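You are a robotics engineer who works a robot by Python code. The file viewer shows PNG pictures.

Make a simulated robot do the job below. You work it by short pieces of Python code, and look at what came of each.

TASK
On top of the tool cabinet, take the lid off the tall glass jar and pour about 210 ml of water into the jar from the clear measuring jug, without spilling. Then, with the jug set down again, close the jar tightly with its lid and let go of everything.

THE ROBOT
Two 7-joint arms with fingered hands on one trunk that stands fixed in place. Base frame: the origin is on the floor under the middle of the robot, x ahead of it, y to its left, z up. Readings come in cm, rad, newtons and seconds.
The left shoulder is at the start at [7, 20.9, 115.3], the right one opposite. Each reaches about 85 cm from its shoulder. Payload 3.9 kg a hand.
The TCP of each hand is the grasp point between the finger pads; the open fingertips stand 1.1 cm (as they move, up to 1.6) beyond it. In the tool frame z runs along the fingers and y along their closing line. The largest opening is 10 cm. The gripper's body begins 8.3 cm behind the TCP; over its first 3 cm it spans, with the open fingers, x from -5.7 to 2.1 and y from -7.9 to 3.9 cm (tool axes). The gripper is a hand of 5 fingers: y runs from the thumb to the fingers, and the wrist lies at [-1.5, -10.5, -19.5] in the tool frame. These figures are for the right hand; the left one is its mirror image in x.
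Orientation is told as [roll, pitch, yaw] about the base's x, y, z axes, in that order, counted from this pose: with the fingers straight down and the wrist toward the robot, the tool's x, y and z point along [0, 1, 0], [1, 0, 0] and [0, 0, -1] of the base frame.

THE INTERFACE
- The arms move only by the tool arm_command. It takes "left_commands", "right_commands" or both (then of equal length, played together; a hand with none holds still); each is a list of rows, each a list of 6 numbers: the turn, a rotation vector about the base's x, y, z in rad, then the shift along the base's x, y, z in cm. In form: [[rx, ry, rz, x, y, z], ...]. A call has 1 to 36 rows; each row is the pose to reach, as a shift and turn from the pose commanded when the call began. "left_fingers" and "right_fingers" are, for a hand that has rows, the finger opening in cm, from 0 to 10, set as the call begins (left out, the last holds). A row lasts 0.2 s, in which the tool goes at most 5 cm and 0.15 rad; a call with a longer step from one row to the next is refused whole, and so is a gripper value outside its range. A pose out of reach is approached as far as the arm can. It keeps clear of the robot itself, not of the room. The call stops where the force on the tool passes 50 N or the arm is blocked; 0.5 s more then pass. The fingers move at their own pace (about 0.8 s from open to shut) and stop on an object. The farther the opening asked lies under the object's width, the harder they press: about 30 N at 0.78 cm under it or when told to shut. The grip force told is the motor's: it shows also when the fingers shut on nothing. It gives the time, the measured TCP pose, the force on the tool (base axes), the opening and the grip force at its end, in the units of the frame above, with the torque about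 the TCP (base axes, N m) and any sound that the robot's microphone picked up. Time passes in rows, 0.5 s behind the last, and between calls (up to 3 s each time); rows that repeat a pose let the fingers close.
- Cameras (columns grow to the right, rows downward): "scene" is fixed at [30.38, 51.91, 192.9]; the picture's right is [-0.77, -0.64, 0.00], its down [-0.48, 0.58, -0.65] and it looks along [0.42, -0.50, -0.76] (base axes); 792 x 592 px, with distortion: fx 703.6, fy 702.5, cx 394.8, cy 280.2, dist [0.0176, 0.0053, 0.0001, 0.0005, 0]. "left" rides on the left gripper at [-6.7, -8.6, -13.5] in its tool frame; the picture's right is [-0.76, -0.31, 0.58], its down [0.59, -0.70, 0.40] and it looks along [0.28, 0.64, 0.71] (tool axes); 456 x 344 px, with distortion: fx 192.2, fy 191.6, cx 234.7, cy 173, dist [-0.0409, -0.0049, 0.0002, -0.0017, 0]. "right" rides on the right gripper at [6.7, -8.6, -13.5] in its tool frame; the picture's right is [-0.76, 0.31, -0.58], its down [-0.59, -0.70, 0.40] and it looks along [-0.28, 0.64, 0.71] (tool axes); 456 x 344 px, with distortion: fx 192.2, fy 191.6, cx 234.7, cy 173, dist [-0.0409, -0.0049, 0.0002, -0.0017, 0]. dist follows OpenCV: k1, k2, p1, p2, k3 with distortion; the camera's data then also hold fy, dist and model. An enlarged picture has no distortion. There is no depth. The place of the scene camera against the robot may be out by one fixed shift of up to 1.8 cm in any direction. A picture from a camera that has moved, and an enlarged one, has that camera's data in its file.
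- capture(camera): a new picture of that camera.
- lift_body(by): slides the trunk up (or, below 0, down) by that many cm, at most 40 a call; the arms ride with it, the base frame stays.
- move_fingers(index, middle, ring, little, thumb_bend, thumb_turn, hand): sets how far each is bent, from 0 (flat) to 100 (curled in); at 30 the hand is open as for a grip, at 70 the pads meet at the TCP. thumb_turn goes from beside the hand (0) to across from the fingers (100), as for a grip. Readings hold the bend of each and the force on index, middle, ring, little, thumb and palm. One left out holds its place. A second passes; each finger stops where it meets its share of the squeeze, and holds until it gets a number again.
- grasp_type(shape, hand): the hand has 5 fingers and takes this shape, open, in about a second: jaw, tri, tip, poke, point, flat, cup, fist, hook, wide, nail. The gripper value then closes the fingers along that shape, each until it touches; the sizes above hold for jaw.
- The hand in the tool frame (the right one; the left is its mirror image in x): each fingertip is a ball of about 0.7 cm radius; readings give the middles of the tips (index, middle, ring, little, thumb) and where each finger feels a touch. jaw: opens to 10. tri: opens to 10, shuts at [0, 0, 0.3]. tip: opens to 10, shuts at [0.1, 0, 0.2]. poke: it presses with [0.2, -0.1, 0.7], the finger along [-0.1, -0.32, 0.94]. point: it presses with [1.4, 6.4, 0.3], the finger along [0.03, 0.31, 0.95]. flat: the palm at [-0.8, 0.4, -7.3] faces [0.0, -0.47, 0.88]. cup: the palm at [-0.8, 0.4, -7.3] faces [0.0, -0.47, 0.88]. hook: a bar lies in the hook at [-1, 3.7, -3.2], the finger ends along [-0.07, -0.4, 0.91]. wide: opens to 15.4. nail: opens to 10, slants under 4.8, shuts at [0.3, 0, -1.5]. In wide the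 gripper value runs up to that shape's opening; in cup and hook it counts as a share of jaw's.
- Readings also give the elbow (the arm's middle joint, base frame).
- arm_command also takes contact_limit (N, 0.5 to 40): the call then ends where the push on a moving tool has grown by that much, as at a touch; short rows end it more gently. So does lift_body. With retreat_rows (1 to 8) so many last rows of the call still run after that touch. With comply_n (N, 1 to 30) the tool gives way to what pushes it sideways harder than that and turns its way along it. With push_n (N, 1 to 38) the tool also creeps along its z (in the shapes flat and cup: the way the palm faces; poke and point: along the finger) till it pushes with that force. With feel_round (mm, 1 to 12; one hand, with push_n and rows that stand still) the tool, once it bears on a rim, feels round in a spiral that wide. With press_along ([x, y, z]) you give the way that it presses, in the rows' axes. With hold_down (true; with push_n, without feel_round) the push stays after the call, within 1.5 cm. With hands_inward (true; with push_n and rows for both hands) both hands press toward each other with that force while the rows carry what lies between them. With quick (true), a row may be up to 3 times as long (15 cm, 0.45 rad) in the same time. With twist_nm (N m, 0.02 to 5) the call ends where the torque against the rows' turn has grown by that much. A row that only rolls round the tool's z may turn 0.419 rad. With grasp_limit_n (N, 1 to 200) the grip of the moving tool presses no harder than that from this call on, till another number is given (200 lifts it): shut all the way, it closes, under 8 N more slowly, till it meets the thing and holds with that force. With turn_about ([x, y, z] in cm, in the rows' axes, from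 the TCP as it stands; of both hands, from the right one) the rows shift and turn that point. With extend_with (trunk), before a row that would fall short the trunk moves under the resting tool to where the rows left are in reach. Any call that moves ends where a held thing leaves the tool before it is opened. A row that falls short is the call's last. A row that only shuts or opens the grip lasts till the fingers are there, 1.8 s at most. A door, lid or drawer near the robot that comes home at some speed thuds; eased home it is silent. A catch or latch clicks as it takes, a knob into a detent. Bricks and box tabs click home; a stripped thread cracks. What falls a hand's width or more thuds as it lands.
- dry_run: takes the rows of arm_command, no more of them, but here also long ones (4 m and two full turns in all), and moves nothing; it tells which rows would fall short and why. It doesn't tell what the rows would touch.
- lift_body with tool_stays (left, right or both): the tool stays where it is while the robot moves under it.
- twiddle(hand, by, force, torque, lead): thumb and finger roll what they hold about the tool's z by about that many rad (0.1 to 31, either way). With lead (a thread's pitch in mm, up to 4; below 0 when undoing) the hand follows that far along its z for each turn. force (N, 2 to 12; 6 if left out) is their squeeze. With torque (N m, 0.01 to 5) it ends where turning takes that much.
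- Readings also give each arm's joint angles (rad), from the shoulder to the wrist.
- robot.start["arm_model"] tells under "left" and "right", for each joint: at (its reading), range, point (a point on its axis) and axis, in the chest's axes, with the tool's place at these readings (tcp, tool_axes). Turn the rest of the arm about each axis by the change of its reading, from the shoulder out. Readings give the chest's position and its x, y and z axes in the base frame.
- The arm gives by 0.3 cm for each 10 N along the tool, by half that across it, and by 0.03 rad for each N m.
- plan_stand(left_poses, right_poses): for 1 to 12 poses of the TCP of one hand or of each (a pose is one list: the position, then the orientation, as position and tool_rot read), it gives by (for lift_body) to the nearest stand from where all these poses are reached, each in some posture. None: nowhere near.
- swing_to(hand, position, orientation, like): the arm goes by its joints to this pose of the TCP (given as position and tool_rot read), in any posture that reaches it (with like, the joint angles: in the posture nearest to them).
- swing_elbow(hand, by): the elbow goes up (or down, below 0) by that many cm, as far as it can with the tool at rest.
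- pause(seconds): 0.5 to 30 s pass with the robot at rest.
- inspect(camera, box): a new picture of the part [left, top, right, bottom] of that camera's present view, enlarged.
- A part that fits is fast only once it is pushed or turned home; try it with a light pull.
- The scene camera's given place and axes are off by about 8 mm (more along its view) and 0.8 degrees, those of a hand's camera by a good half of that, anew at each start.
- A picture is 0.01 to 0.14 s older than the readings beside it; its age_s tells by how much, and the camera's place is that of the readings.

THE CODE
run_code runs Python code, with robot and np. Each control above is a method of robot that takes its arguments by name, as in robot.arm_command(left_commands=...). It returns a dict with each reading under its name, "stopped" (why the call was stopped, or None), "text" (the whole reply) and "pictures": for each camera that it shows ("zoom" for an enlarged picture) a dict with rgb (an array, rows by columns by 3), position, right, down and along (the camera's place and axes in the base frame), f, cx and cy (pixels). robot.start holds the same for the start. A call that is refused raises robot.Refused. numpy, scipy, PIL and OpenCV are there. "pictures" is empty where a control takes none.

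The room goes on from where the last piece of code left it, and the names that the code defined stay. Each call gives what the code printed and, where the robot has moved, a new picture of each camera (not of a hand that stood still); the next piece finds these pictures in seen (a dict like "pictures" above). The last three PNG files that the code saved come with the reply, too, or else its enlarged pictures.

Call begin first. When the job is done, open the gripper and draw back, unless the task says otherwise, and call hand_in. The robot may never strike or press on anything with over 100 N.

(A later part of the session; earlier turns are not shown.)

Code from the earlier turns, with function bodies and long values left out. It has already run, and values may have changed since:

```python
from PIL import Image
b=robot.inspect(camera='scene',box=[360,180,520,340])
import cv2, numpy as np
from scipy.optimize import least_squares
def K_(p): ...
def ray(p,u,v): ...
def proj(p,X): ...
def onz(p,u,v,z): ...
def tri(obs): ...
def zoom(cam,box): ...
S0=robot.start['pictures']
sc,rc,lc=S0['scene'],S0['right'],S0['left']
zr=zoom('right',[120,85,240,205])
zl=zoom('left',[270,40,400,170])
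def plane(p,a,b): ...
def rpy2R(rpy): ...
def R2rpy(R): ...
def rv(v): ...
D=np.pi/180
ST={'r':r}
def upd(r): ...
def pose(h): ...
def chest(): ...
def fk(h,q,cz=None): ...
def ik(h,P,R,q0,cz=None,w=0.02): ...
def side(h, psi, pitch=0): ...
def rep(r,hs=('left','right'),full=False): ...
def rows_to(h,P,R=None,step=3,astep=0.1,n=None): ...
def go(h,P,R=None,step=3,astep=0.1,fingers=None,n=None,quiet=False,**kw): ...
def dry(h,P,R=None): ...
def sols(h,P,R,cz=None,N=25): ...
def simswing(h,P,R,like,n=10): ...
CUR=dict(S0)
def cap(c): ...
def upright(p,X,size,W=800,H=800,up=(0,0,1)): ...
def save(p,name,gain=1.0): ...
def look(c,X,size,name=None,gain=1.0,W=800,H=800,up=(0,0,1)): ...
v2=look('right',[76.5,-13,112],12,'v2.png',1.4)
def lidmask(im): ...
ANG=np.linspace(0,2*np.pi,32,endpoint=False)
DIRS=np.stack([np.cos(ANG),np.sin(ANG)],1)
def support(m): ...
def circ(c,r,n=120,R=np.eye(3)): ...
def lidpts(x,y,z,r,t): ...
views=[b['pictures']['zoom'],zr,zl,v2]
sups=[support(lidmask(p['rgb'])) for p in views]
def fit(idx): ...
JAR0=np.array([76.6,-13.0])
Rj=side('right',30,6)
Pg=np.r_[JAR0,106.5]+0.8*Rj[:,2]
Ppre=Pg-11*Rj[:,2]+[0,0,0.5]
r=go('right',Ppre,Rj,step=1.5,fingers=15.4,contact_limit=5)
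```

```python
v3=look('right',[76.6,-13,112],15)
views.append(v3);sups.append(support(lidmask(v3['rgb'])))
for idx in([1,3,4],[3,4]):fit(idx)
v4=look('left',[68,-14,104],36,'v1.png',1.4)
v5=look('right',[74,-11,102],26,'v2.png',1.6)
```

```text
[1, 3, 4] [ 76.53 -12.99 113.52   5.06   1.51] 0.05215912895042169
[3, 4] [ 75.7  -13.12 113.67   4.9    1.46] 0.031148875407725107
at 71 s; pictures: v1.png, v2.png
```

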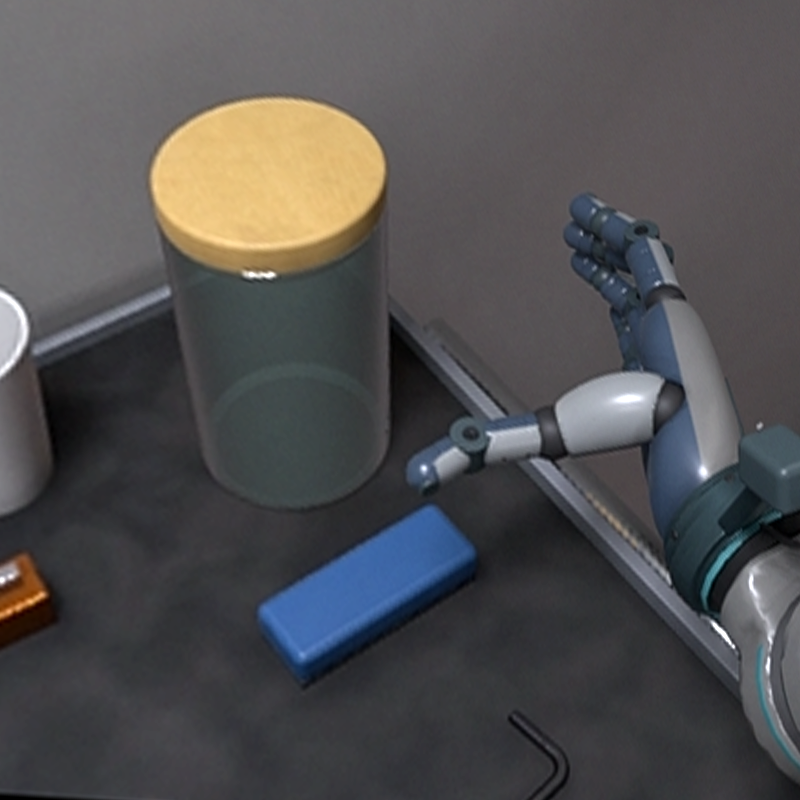

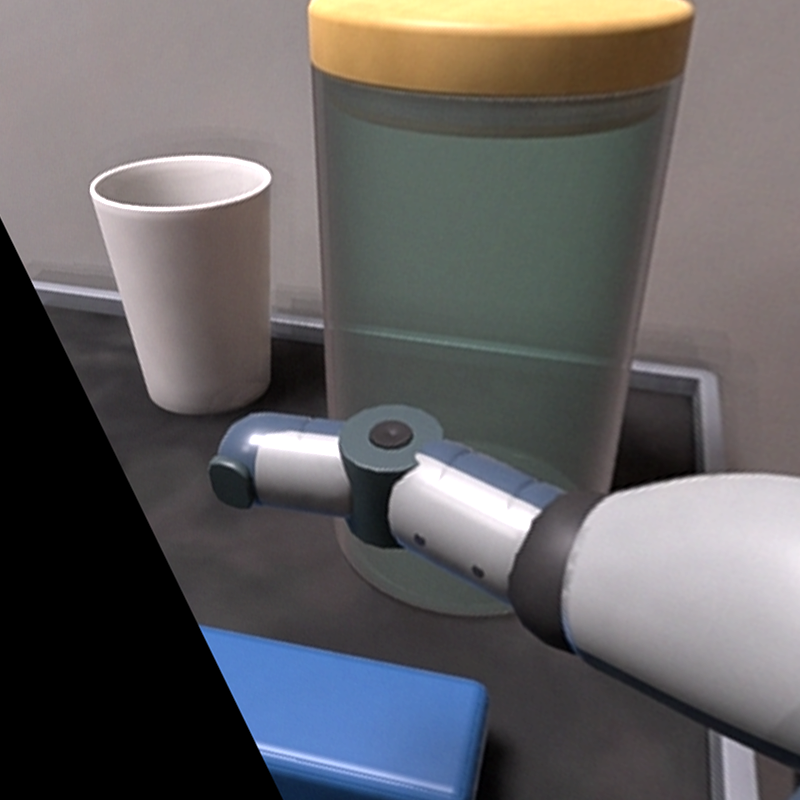

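```python
JAR0=np.array([76.4,-13.0])
Pg=np.r_[JAR0,106.5]
r=go('right',Pg-3*Rj[:,2],Rj,step=1.0,contact_limit=4)
r=go('right',Pg,Rj,step=0.3,contact_limit=2.5);rep(r,('right',),True)
v4=look('left',[73,-14,106],28,'v1.png',1.4)
v5=look('scene',[73,-14,106],28,'v2.png',1.4)
```

```text
right P [73.85, -14.54, 106.89] rot [1.464, -0.001, -1.05] F [-0.6, 0.1, 0.1] T [-0.03, 0.0, 0.03] w 15.36 gf 0.1 mean None
right P [76.45, -12.97, 106.54] rot [1.463, -0.001, -1.05] F [-0.3, -0.1, -0.4] T [0.01, -0.01, -0.02] w 15.36 gf 0.1 mean None
right P [76.45, -12.97, 106.54] rot [1.463, -0.001, -1.05] F [-0.3, -0.1, -0.4] T [0.01, -0.01, -0.02] w 15.36 gf 0.1 mean None
   q [1.827, 0.607, 1.0, 1.573, -0.264, 1.175, 0.051] elb [31.76, -35.3, 120.09] bend [10.0, 13.0, 10.0, 0.0, 0.0, 100.0] ff [0.0, 0.1, 0.0, 0.0, 0.0, 0.0] 
   tips [[0.52, 8.26, -1.99], [-1.1, 8.38, -1.62], [-2.81, 8.37, -1.96], [-4.67, 7.55, -4.24], [-0.01, -8.49, -1.38]] {}
at 77 s; pictures: scene, right, v1.png, v2.png
```

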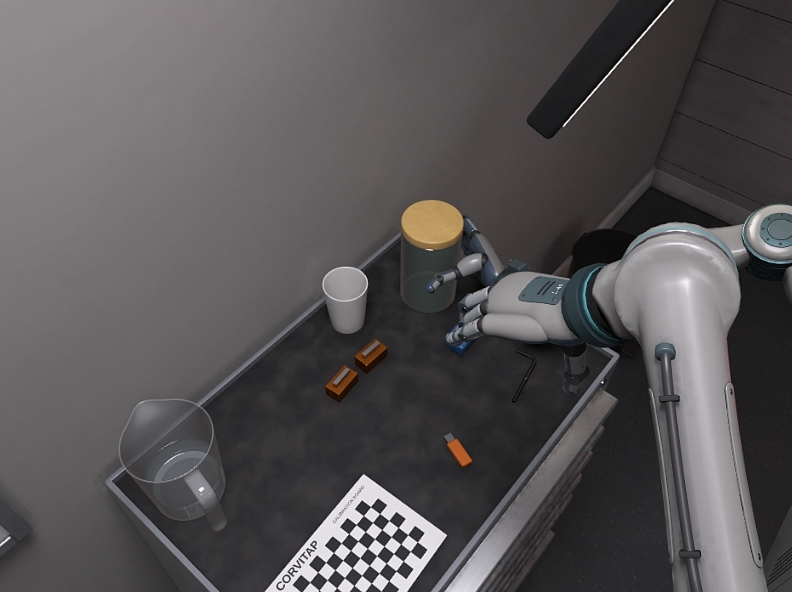

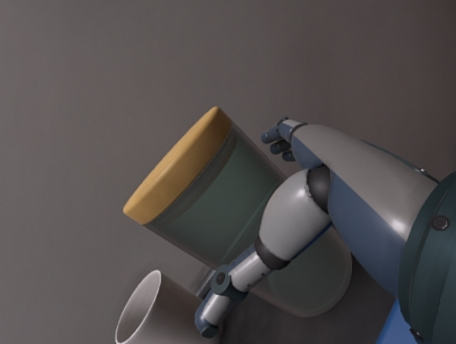

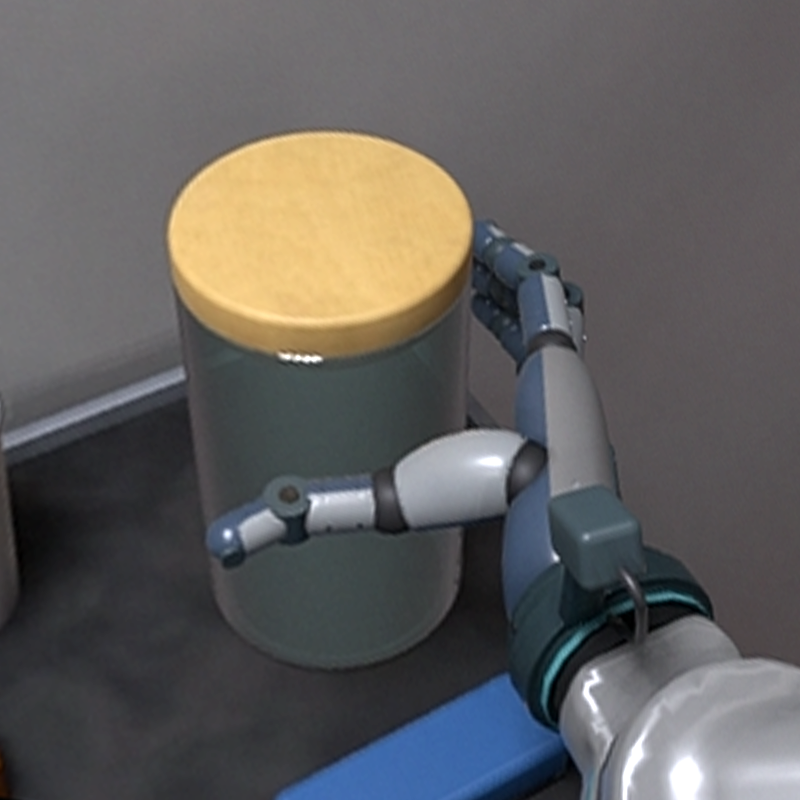

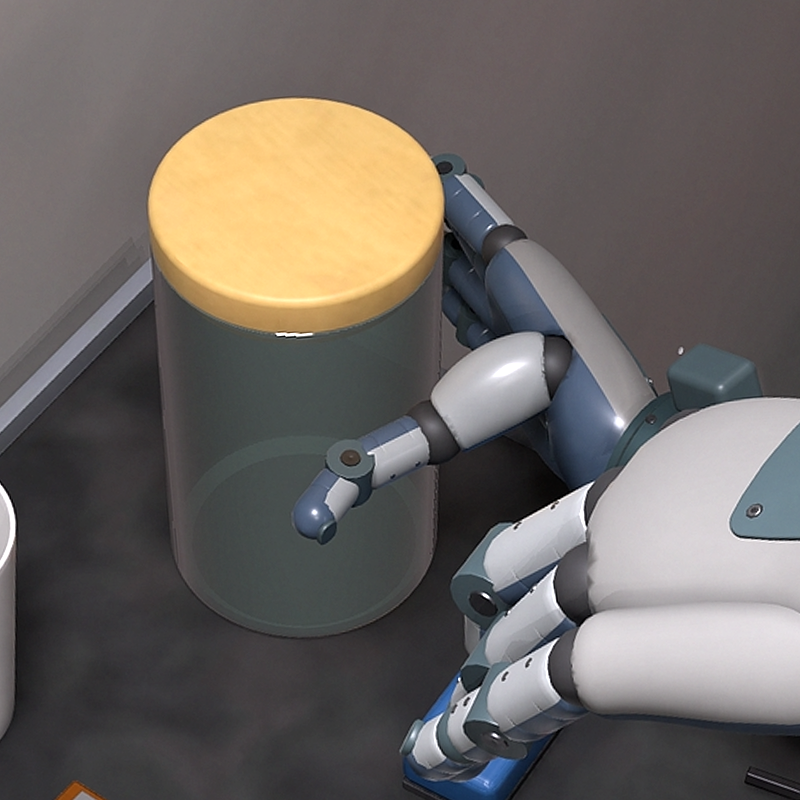

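```python
def hold(h,n=5,fingers=None,**kw):
    k={h+'_commands':[[0.]*6]*n}
    if fingers is not None:k[h+'_fingers']=fingers
    return upd(robot.arm_command(**k,**kw))
r=go('right',Pg+0.8*Rj[:,2],Rj,step=0.15,contact_limit=2)
r=hold('right',5,12);rep(r,('right',),True)
r=hold('right',8,0,grasp_limit_n=6);print(r['text'])
```

```text
right P [76.93, -12.75, 106.36] rot [1.473, 0.009, -1.048] F [-1.2, -1.0, -0.2] T [-0.02, 0.02, -0.01] w 15.37 gf 0.0 mean None
right P [76.95, -12.67, 106.43] rot [1.471, 0.009, -1.042] F [-0.1, 0.2, 0.2] T [-0.01, 0.04, 0.02] w 12.02 gf 0.0 mean [-0.54, 0.24, 0.01]
   q [1.813, 0.592, 1.009, 1.541, -0.26, 1.15, 0.07] elb [31.98, -34.73, 119.89] bend [25.0, 25.0, 24.0, 18.0, 0.0, 100.0] ff [0.1, 0.1, 0.1, 0.0, 0.1, 0.1] 
   tips [[0.57, 6.65, -0.56], [-1.11, 6.74, -0.18], [-2.66, 6.71, -0.68], [-4.25, 6.3, -2.78], [-0.02, -6.74, -0.36]] {}
time_s: 85.7
left_position: [45.31, 14.81, 135.85]
left_tool_rot: [-0.003, 0.0, 0.002]
left_ft_force: [0.9, -0.5, 0.3]
left_mean force: [-0.07, 0.05, -0.05]
left_ft_torque: [0.0, 0.03, -0.02]
left_grip_width: 9.98
left_finger_force: 0.0
left_shape: jaw
left_bend: [30.0, 30.0, 30.0, 30.0, 30.0, 98.0]
left_finger forces: [0.0, 0.1, 0.0, 0.0, 0.0, 0.0]
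left_fingertips: [[-0.6, 5.49, 0.04], [1.01, 5.69, 0.36], [2.81, 5.79, 0.03], [4.3, 5.4, -2.14], [0.02, -5.81, 0.31]]
left_joint angles: [2.904, 0.677, 1.072, 1.546, 1.48, 1.897, -3.016]
left_elbow: [14.09, 37.12, 138.22]
right_position: [76.92, -12.68, 106.44]
right_tool_rot: [1.469, 0.008, -1.041]
right_ft_force: [-0.4, 0.1, 0.5]
right_mean force: [-0.01, -0.17, 0.03]
right_ft_torque: [-0.02, -0.02, 0.08]
right_grip_width: 10.33
right_finger_force: 6.2
right_shape: wide
right_bend: [30.0, 32.0, 29.0, 30.0, 29.0, 98.0]
right_finger forces: [0.1, 3.5, 0.4, 0.0, 4.3, 0.1]
right_fingertips: [[0.53, 5.72, -0.34], [-1.06, 5.55, 0.38], [-2.81, 5.86, -0.12], [-4.4, 5.37, -2.15], [0.03, -5.5, 0.34]]
right_touch: [-, [-1.02, 4.95, -1.01], [-2.8, 4.78, -1.31], -, [0.05, -4.94, 0.33]]
right_joint angles: [1.813, 0.592, 1.009, 1.541, -0.262, 1.15, 0.07]
right_elbow: [31.73, -35.13, 119.44]
right joints allow a turn about the tool's z of: [4.363, -6.283]
trunk travel left (down, up): [-79.5, 4.5]
chest position: [0.06, 0.08, 115.16]
chest axes: [[1.0, 0.0, 0.0001], [0.0, 1.0, 0.0], [-0.0001, 0.0, 1.0]]
at 86 s; pictures: scene, right
```

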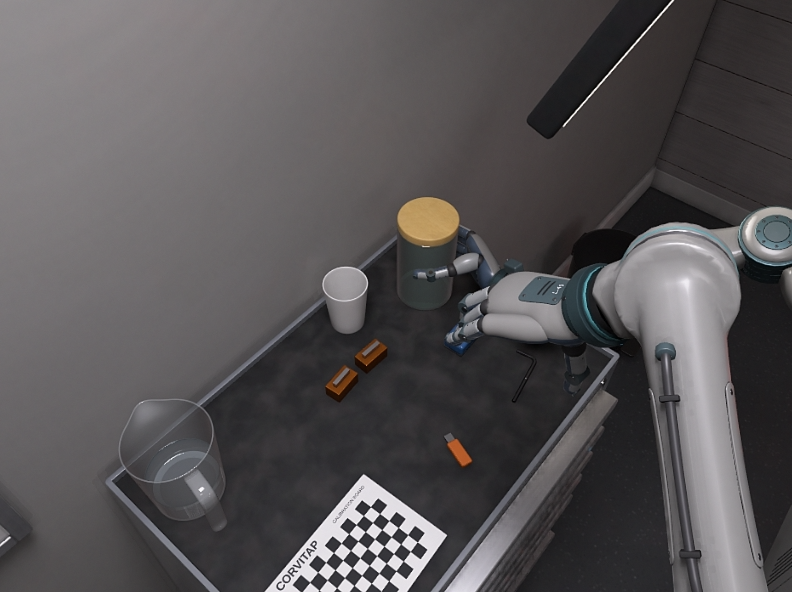

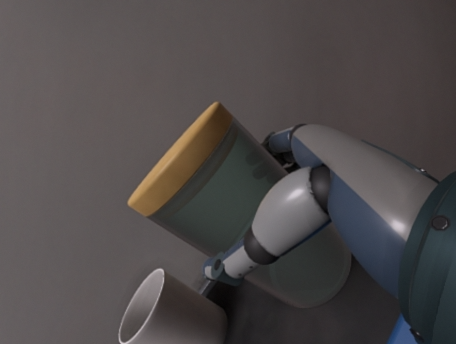

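```python
def rep(r,hs=('left','right'),full=False):
    if r.get('stopped'):print('STOPPED',r['stopped'])
    for h in hs:
        print(h,'P',r[h+'_position'],'rot',r[h+'_tool_rot'],'F',r[h+'_ft_force'],'T',r[h+'_ft_torque'],'w',r[h+'_grip_width'],'gf',r[h+'_finger_force'],'mean',r.get(h+'_mean force'))
        if full: print('   q',r[h+'_joint angles'],'elb',r[h+'_elbow'],'bend',r[h+'_bend'],'ff',r[h+'_finger forces'],'\n   tips',r[h+'_fingertips'],[l for l in r['text'].split('\n') if l.startswith(h+'_touch')])
    known=('time_s','left_','right_','trunk travel','chest ','left joints','right joints')
    for l in r['text'].split('\n'):
        if l.strip() and not l.startswith(known):print('  >>',l)
r=hold('right',6,0,grasp_limit_n=14);rep(r,('right',),True)
r=hold('right',6,0,grasp_limit_n=25);rep(r,('right',),True)
v4=look('left',[75,-14,106],28,'v1.png',1.4)
```

```text
right P [76.92, -12.7, 106.43] rot [1.471, 0.006, -1.041] F [-0.2, -1.3, 0.0] T [-0.07, 0.02, 0.0] w 10.08 gf 13.7 mean [-0.37, -0.21, -0.02]
   q [1.813, 0.592, 1.009, 1.541, -0.262, 1.152, 0.068] elb [31.98, -34.95, 119.76] bend [32.0, 32.0, 29.0, 31.0, 31.0, 98.0] ff [3.4, 5.4, 3.7, 0.0, 11.7, 0.0] 
   tips [[0.62, 5.6, -0.18], [-1.12, 5.46, 0.43], [-2.68, 5.93, -0.06], [-4.4, 5.37, -2.15], [0.06, -5.39, 0.27]] ['right_touch: [[0.74, 4.82, -1.5], [-1.08, 4.95, 0.32], [-2.85, 4.55, -1.79], -, [0.04, -4.96, 0.45]]']
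right P [76.92, -12.68, 106.43] rot [1.47, 0.005, -1.04] F [-1.1, 0.3, -0.8] T [-0.06, -0.07, 0.01] w 10.17 gf 24.6 mean [-0.64, -0.03, -0.31]
   q [1.813, 0.592, 1.009, 1.541, -0.264, 1.152, 0.07] elb [31.98, -34.95, 119.76] bend [32.0, 32.0, 29.0, 31.0, 30.0, 98.0] ff [8.9, 9.4, 4.7, 0.0, 22.8, 0.0] 
   tips [[0.62, 5.6, -0.18], [-1.12, 5.46, 0.43], [-2.82, 5.86, -0.02], [-4.34, 5.39, -2.27], [0.05, -5.34, 0.4]] ['right_touch: [[0.69, 4.88, -1.49], [-1.12, 4.93, 0.11], [-2.81, 4.65, -1.71], -, [-0.02, -4.9, 0.46]]']
at 89 s; pictures: scene, v1.png
```

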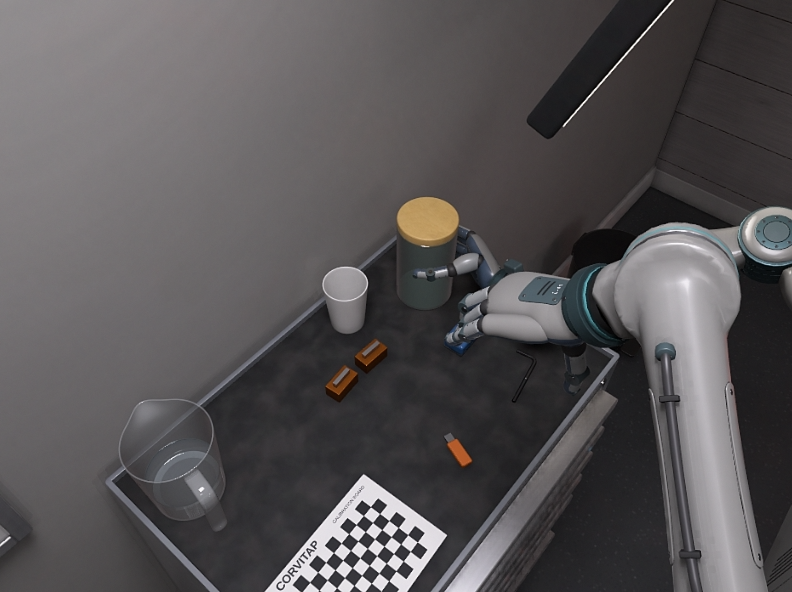

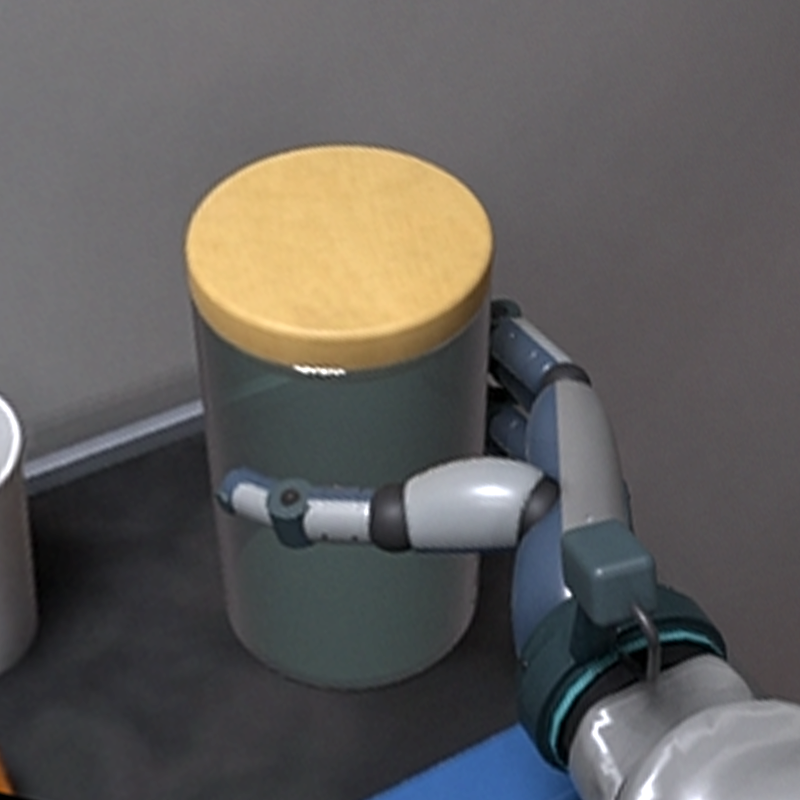

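```python
PJ0,RJ0=pose('right')
r=go('right',PJ0+[0,0,1.5],RJ0,step=0.3)
r=upd(robot.pause(seconds=6));rep(r,('right',),True)
def topview(p,z,x0=40,x1=95,y0=-25,y1=48,s=12):
    W=int((y1-y0)*s);H=int((x1-x0)*s);uu,vv=np.meshgrid(np.arange(W),np.arange(H))
    X=np.stack([x1-vv/s,y1-uu/s,0*uu+z],-1).reshape(-1,3);m=proj(p,X).reshape(H,W,2).astype('f4')
    im=np.clip(cv2.remap(p['rgb'],m[...,0],m[...,1],cv2.INTER_CUBIC)*1.4,0,255).astype('u1').copy()
    for x in range(int(np.ceil(x0/5)*5),int(x1),5):
        cv2.putText(im,str(x),(2,int((x1-x)*s)),0,0.4,(0,255,0))
        for y in range(int(np.ceil(y0/5)*5),int(y1),5):
            cv2.circle(im,(int((y1-y)*s),int((x1-x)*s)),1,(0,255,0),-1);cv2.putText(im,str(y),(int((y1-y)*s),H-3),0,0.4,(0,255,0))
    return im
save(topview(sc,97.3),'v1.png');save(topview(rc,97.3),'v2.png')
```

```text
right P [77.0, -12.82, 107.9] rot [1.472, 0.01, -1.042] F [0.1, -0.3, -4.0] T [0.0, -0.02, 0.02] w 10.17 gf 25.1 mean None
right P [77.14, -12.74, 107.88] rot [1.472, 0.01, -1.042] F [-0.7, 0.9, -3.9] T [-0.02, 0.02, 0.03] w 10.27 gf 25.1 mean [-0.06, 0.0, -4.37]
   q [1.843, 0.6, 1.014, 1.553, -0.227, 1.143, 0.045] elb [31.88, -35.21, 120.61] bend [33.0, 33.0, 30.0, 31.0, 30.0, 99.0] ff [8.4, 11.2, 4.6, 0.1, 23.5, 0.1] 
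   tips [[0.48, 5.61, -0.18], [-1.21, 5.35, 0.38], [-2.83, 5.78, 0.06], [-4.34, 5.39, -2.27], [-0.13, -5.33, 0.43]] ['right_touch: [[0.59, 5.03, -1.24], [-1.13, 4.85, 0.22], [-2.86, 4.72, -1.6], -, [-0.15, -4.92, 0.46]]']
at 96 s; pictures: scene, right, v1.png, v2.png
```

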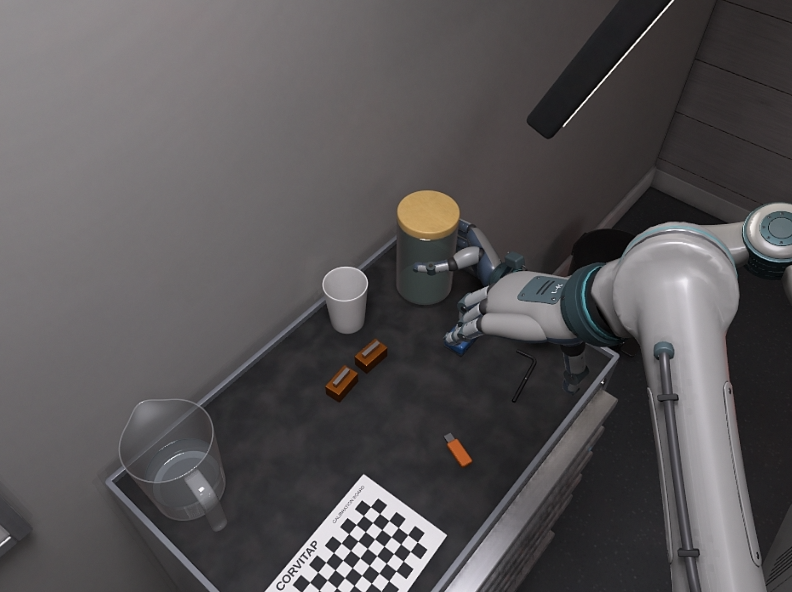

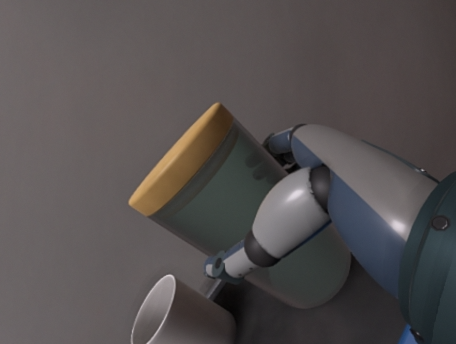

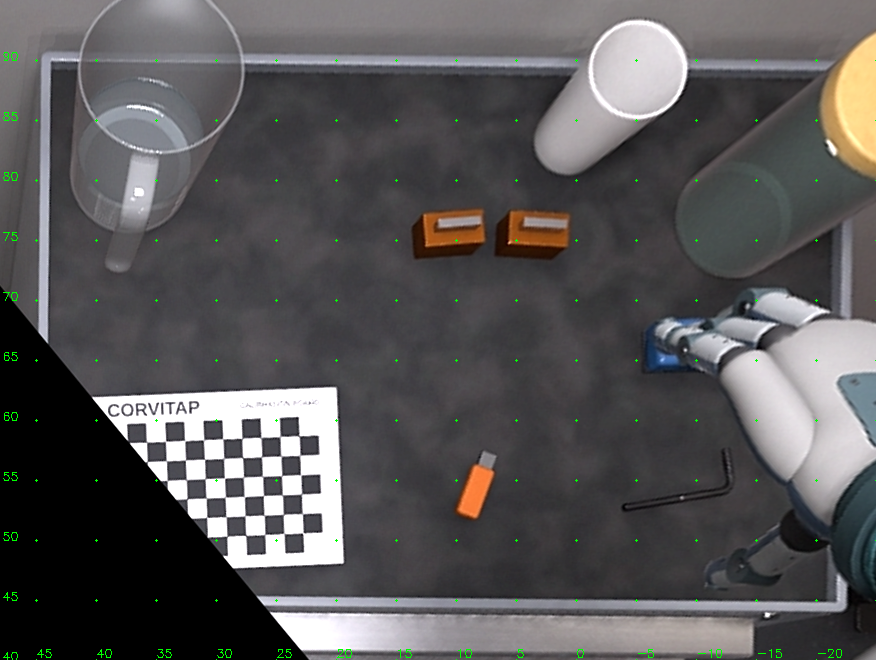

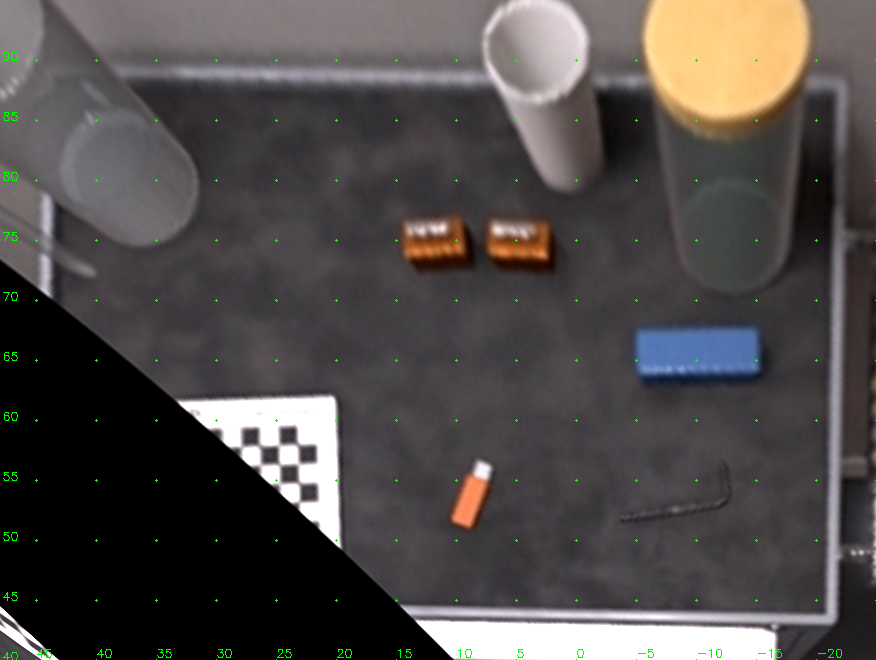

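```python
RJ1=rv([0,0,18*D])@RJ0
r=go('right',PJ0+[-2,0,5.5],RJ0,step=0.7)
dry('right',[64.5,4,PJ0[2]+5.5],RJ1)
r=go('right',[64.5,4,PJ0[2]+5.5],RJ1,step=1.0,astep=0.04)
r=go('right',[64.5,4,PJ0[2]+1.0],RJ1,step=0.6,contact_limit=4)
r=go('right',[64.5,4,PJ0[2]-0.3],RJ1,step=0.1,contact_limit=3.5)
r=upd(robot.pause(seconds=2));rep(r,('right',),True)
```

```text
right P [74.86, -12.57, 111.96] rot [1.471, 0.0, -1.04] F [-0.1, -0.4, -4.6] T [0.0, -0.01, -0.01] w 10.27 gf 25.1 mean None
every row is in reach
right fingertips at the last pose, as now bent (base frame): [[68.5, 0.1, 112.4], [68.7, 0.5, 110.7], [68.6, -0.1, 109.1], [66.7, -1.6, 107.8], [60.7, 7.7, 111.8]]
right P [64.55, 3.98, 111.95] rot [1.465, 0.007, -0.732] F [-0.5, 0.5, -4.7] T [0.03, 0.01, -0.06] w 10.27 gf 24.9 mean None
right P [64.49, 3.94, 107.36] rot [1.468, 0.007, -0.725] F [-0.7, -0.2, -4.2] T [0.02, -0.01, 0.0] w 10.31 gf 25.4 mean None
STOPPED stopped in row 13 (right hand): the force on the tool changed by as much as was asked; the commanded pose now lies on the row's line, as far along as the tool got
right P [64.35, 4.03, 106.39] rot [1.472, 0.005, -0.724] F [-0.1, -0.2, -2.3] T [-0.02, -0.05, -0.01] w 10.22 gf 24.7 mean None
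  >> stopped in row 13 (right hand): the force on the tool changed by as much as was asked; the commanded pose now lies on the row's line, as far along as the tool got
right P [64.38, 4.02, 106.42] rot [1.472, 0.003, -0.724] F [0.2, -0.4, -2.2] T [-0.06, -0.09, -0.02] w 10.24 gf 25.2 mean [-0.15, -0.08, -2.64]
   q [1.864, 0.492, 1.023, 1.906, -0.382, 1.33, 0.042] elb [32.83, -31.91, 121.48] bend [32.0, 33.0, 31.0, 31.0, 30.0, 98.0] ff [6.8, 11.4, 3.7, 0.0, 21.4, 0.0] 
   tips [[0.51, 5.56, -0.15], [-1.17, 5.43, 0.37], [-2.79, 5.69, 0.06], [-4.34, 5.39, -2.27], [0.08, -5.26, 0.4]] ['right_touch: [[0.65, 5.04, -1.06], [-1.19, 4.86, 0.15], [-2.84, 4.99, -0.86], -, [-0.09, -4.93, 0.38]]']
at 110 s; pictures: scene, right
```

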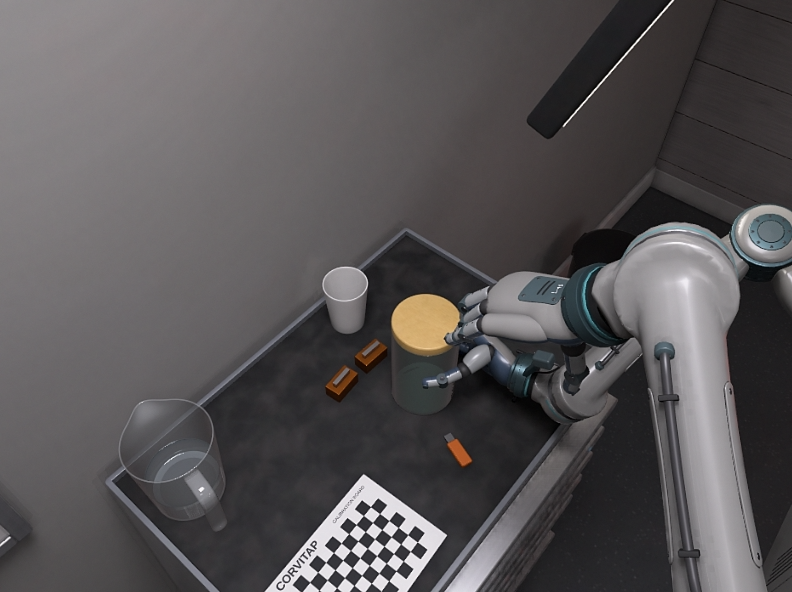

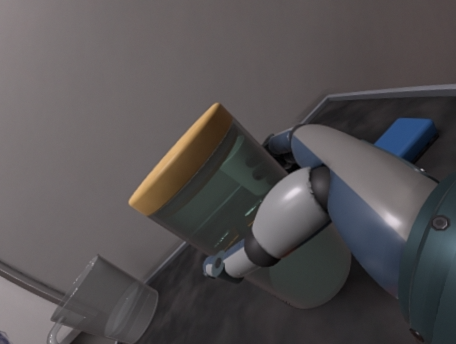

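```python
def mv(h,d=(0,0,0),w=(0,0,0),n=1,fingers=None,quiet=False,**kw):
    k={h+'_commands':[[float(x) for x in np.r_[w,d]*(i+1)/n] for i in range(n)]}
    if fingers is not None:k[h+'_fingers']=fingers
    r=upd(robot.arm_command(**k,**kw))
    if not quiet or r.get('stopped'):rep(r,(h,))
    return r
r=mv('right',[0,0,-0.1],n=2);r=upd(robot.pause(seconds=2));rep(r,('right',))
def fitlid(ps,c0,r=5.03,t=1.5,free_r=False):
    su=[support(lidmask(p['rgb'])) for p in ps]
    def f(a):
        rr=a[3] if free_r else r
        return np.concatenate([((proj(p,lidpts(*a[:3],rr,t))@DIRS.T).max(0)-s)/p['f']*np.linalg.norm(p['position']-a[:3]) for p,s in zip(ps,su)])
    s=least_squares(f,list(c0)+([r] if free_r else []),loss='soft_l1',f_scale=0.05);print('lid',s.x,'rms',round(np.sqrt(np.mean(s.fun**2)),3));return s.x
vr=look('right',[64.5,4,112.5],15,'v1.png');vl=look('left',[64.5,4,112.5],15,'v2.png')
fitlid([vr],[64.5,4,113.4]);fitlid([vl],[64.5,4,113.4]);fitlid([vr,vl],[64.5,4,113.4],free_r=True)
def down(yaw): return rpy2R([0,0,yaw*D])
for nm,P,R in(('lid',[64.5,4,113],down(-20)),('jug',[72,38,106],side('left',-10,5))):
    print(nm)
    for q,pts in sorted(sols('left',P,R,N=14),key=lambda s:s[1][3][2]): print(q,pts[3],pts[5])
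```

```text
right P [64.38, 4.02, 106.41] rot [1.473, -0.001, -0.726] F [-0.3, -0.5, -0.9] T [-0.03, -0.06, -0.01] w 10.24 gf 25.0 mean None
right P [64.38, 4.0, 106.39] rot [1.471, 0.004, -0.725] F [-0.1, -0.4, -1.1] T [-0.02, -0.01, -0.05] w 10.24 gf 25.1 mean [-0.07, -0.24, -0.68]
lid [ 64.95   3.63 113.59] rms 0.016
lid [ 64.41   3.91 113.05] rms 0.036
lid [ 64.18   3.63 113.62   4.85] rms 0.23
lid
[ 1.38  0.29  2.4   1.36 -1.6  -2.05  1.06] [ 35.11  27.15 112.14] [ 55.12   9.   132.49]
[ 1.79  0.5   1.75  1.36 -1.3  -1.59  1.01] [ 32.96  32.13 121.63] [ 55.12   9.   132.49]
[ 1.82  0.5   1.71  1.36 -1.28 -1.56  1.  ] [ 32.76  32.22 122.26] [ 55.12   9.   132.49]
[ 2.2   0.45  1.15  1.36  1.51  1.19 -2.94] [ 29.62  31.1  130.31] [ 55.13   9.01 132.5 ]
[ 2.41  0.33  0.82  1.36  1.92  0.97 -2.98] [ 27.3   28.1  134.71] [ 55.13   9.01 132.5 ]
[ 2.44  0.3   0.76  1.36 -0.65 -0.94  0.64] [ 26.89  27.4  135.37] [ 55.12   9.   132.49]
[ 2.52  0.19  0.6   1.36 -0.43 -0.84  0.5 ] [ 25.62  24.86 137.17] [ 55.12   9.   132.5 ]
[ 2.52  0.19  0.59  1.36 -0.43 -0.84  0.49] [ 25.58  24.76 137.23] [ 55.12   9.   132.5 ]
[ 2.67 -0.38 -0.08  1.36 -2.67  0.85  2.41] [ 21.78  10.41 137.92] [ 55.13   9.01 132.49]
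jug
[ 0.78  1.04  2.31  1.69 -0.55  1.15 -0.49] [ 19.99  44.68 105.03] [ 50.92  31.04 106.22]
[ 1.52  1.14  1.38  1.69 -0.44  1.21 -0.16] [ 21.59  45.92 114.08] [ 50.92  31.04 106.22]
[-1.15  2.12 -2.37  1.7  -0.35  1.23  0.09] [ 23.22  44.42 120.26] [ 50.92  31.04 106.22]
[ 2.29  0.64  0.22  1.69 -0.17  1.19  0.53] [ 26.5   37.72 128.64] [ 50.92  31.03 106.21]
[ 2.27 -0.02 -0.29  1.69 -2.51 -1.01 -1.32] [ 30.93  21.22 131.66] [ 50.91  31.04 106.21]
[ 2.27 -0.02 -0.29  1.69  0.09  1.01  1.27] [ 30.91  21.33 131.69] [ 50.92  31.03 106.21]
at 113 s; pictures: scene, v1.png, v2.png
```

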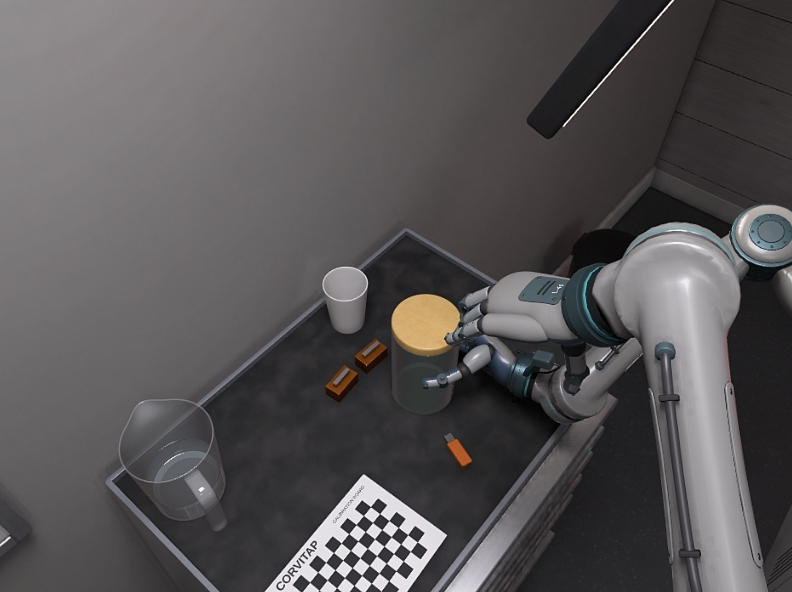

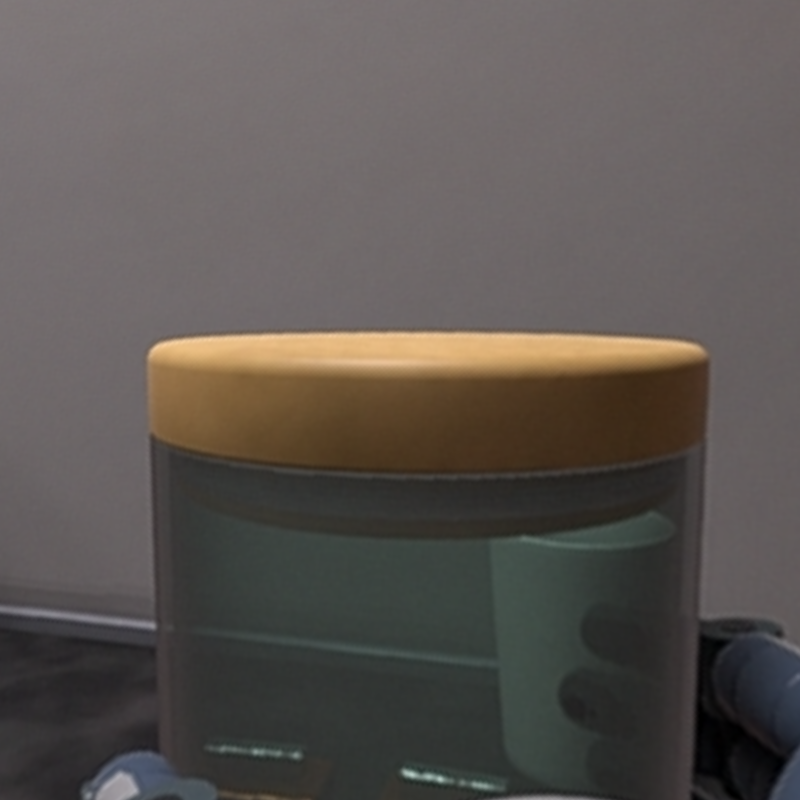

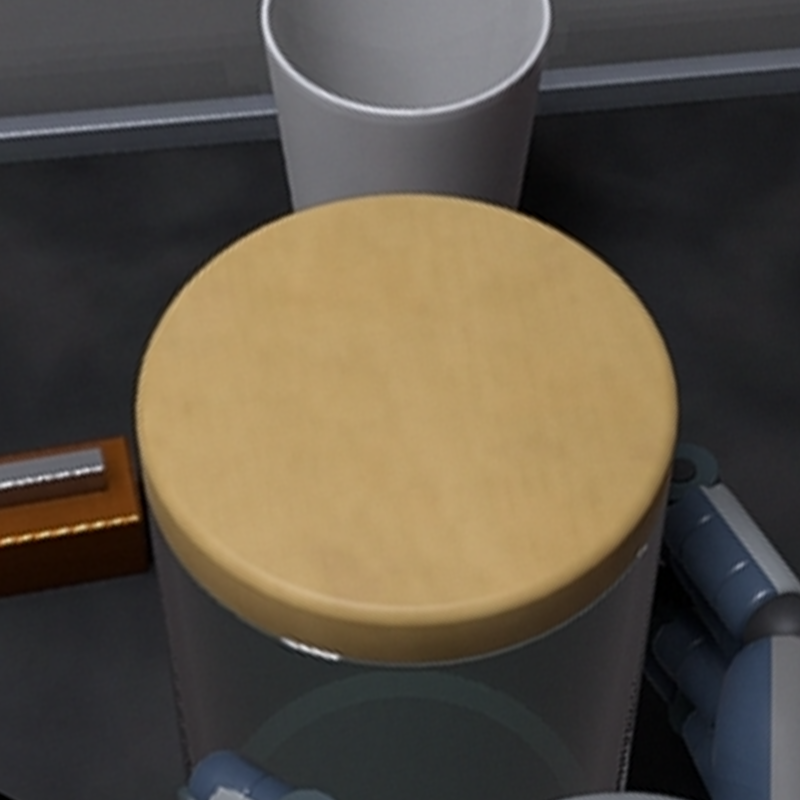

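```python
r=upd(robot.grasp_type(shape='wide',hand='left'))
LID=np.array([64.6,3.85,113.5]);RL=down(-15)
PL=np.r_[LID[:2],112.9]-0.5*RL[:,0]
print(PL);dry('left',PL+[0,0,6],RL)
r=go('left',PL+[0,0,8],RL,step=2,astep=0.05,fingers=13);rep(r,('left',),True)
r=go('left',PL+[0,0,2.5],RL,step=1,contact_limit=4);rep(r,('left',),True)
vr=look('right',[64.5,4,114],20,'v1.png',1.3);vl=look('left',[64.5,4,113],18,'v2.png',1.3)
```

```text
[ 64.47   3.37 112.9 ]
every row is in reach
left fingertips at the last pose, as now bent (base frame): [[72.2, 0.7, 120.9], [72.7, 2.3, 120.4], [73.1, 4.0, 120.6], [72.9, 6.0, 123.0], [56.2, 5.5, 120.2]]
left P [64.39, 3.34, 120.86] rot [0.0, -0.001, -0.263] F [-1.0, -0.1, 0.5] T [-0.02, 0.01, -0.02] w 12.99 gf 0.1 mean None
left P [64.39, 3.34, 120.86] rot [0.0, -0.001, -0.263] F [-1.0, -0.1, 0.5] T [-0.02, 0.01, -0.02] w 12.99 gf 0.1 mean None
   q [2.265, 0.358, 1.222, 1.171, 1.478, 1.408, -3.016] elb [29.06, 28.64, 132.37] bend [21.0, 21.0, 20.0, 12.0, 0.0, 100.0] ff [0.0, 0.1, 0.0, 0.0, 0.0, 0.1] 
   tips [[-0.65, 7.15, -1.0], [1.1, 7.17, -0.65], [2.75, 7.31, -0.88], [4.41, 6.75, -3.23], [0.03, -7.3, -0.41]] []
left P [64.39, 3.54, 115.39] rot [0.0, -0.003, -0.263] F [-0.5, 0.5, 0.8] T [0.04, 0.0, -0.01] w 12.99 gf 0.1 mean None
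left P [64.39, 3.54, 115.39] rot [0.0, -0.003, -0.263] F [-0.5, 0.5, 0.8] T [0.04, 0.0, -0.01] w 12.99 gf 0.1 mean None
   q [2.208, 0.419, 1.199, 1.312, 1.426, 1.295, -2.885] elb [29.9, 30.03, 130.64] bend [21.0, 21.0, 20.0, 12.0, 0.0, 100.0] ff [0.0, 0.0, 0.0, 0.1, 0.0, 0.0] 
   tips [[-0.65, 7.15, -1.0], [1.1, 7.17, -0.65], [2.75, 7.31, -0.88], [4.41, 6.75, -3.23], [0.03, -7.3, -0.41]] []
at 119 s; pictures: scene, left, v1.png, v2.png
```

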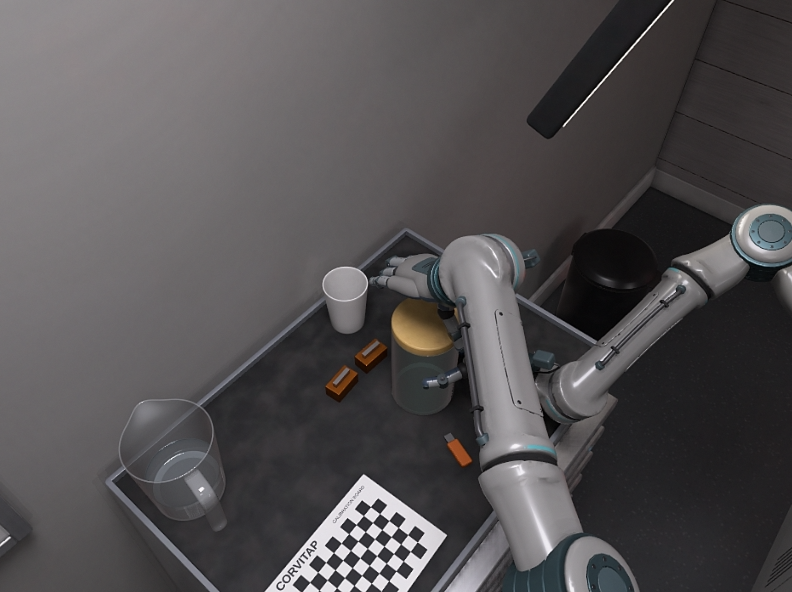

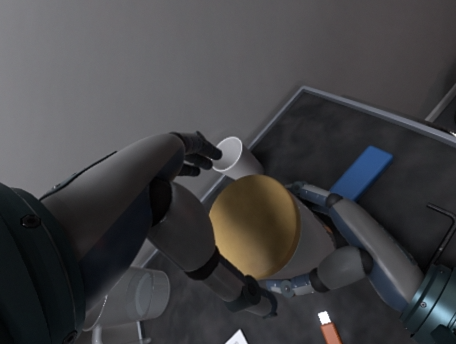

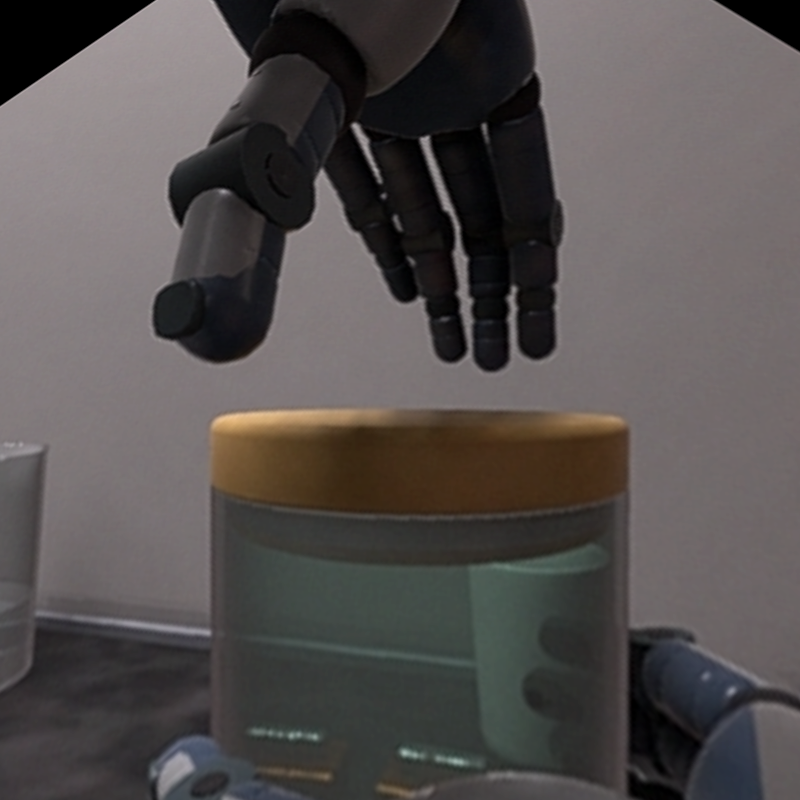

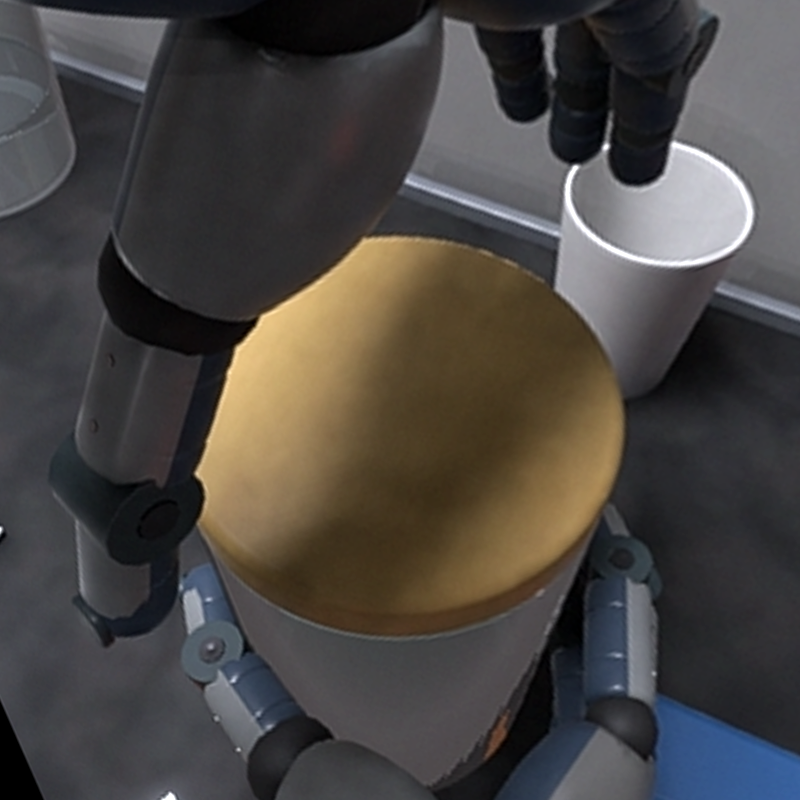

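```python
def tipsW(h):
    p,R=pose(h);return p+np.array(ST['r'][h+'_fingertips'])@R.T
def overlay(v,name,curves=(),pts=(),gain=1.3):
    im=np.clip(v['rgb']*float(gain),0,255).astype('u1').copy()
    for c in curves:
        for u in proj(v,c): 
            if np.all(np.abs(u)<5000):cv2.circle(im,(int(u[0]),int(u[1])),1,(0,255,0),-1)
    for X in pts:
        u=proj(v,X)[0];rad=0.7*v['f']/np.linalg.norm(X-v['position']);cv2.circle(im,(int(u[0]),int(u[1])),int(rad),(255,0,0),1)
    Image.fromarray(im).save(name)
cv=[circ(LID,4.95),circ(LID-[0,0,1.5],4.95)]
tp=list(tipsW('left'))+list(tipsW('right'))
overlay(vr,'v1.png',cv,tp,1.6);overlay(vl,'v2.png',cv,tp,1.6)
```

```text
at 119 s; pictures: v1.png, v2.png
```

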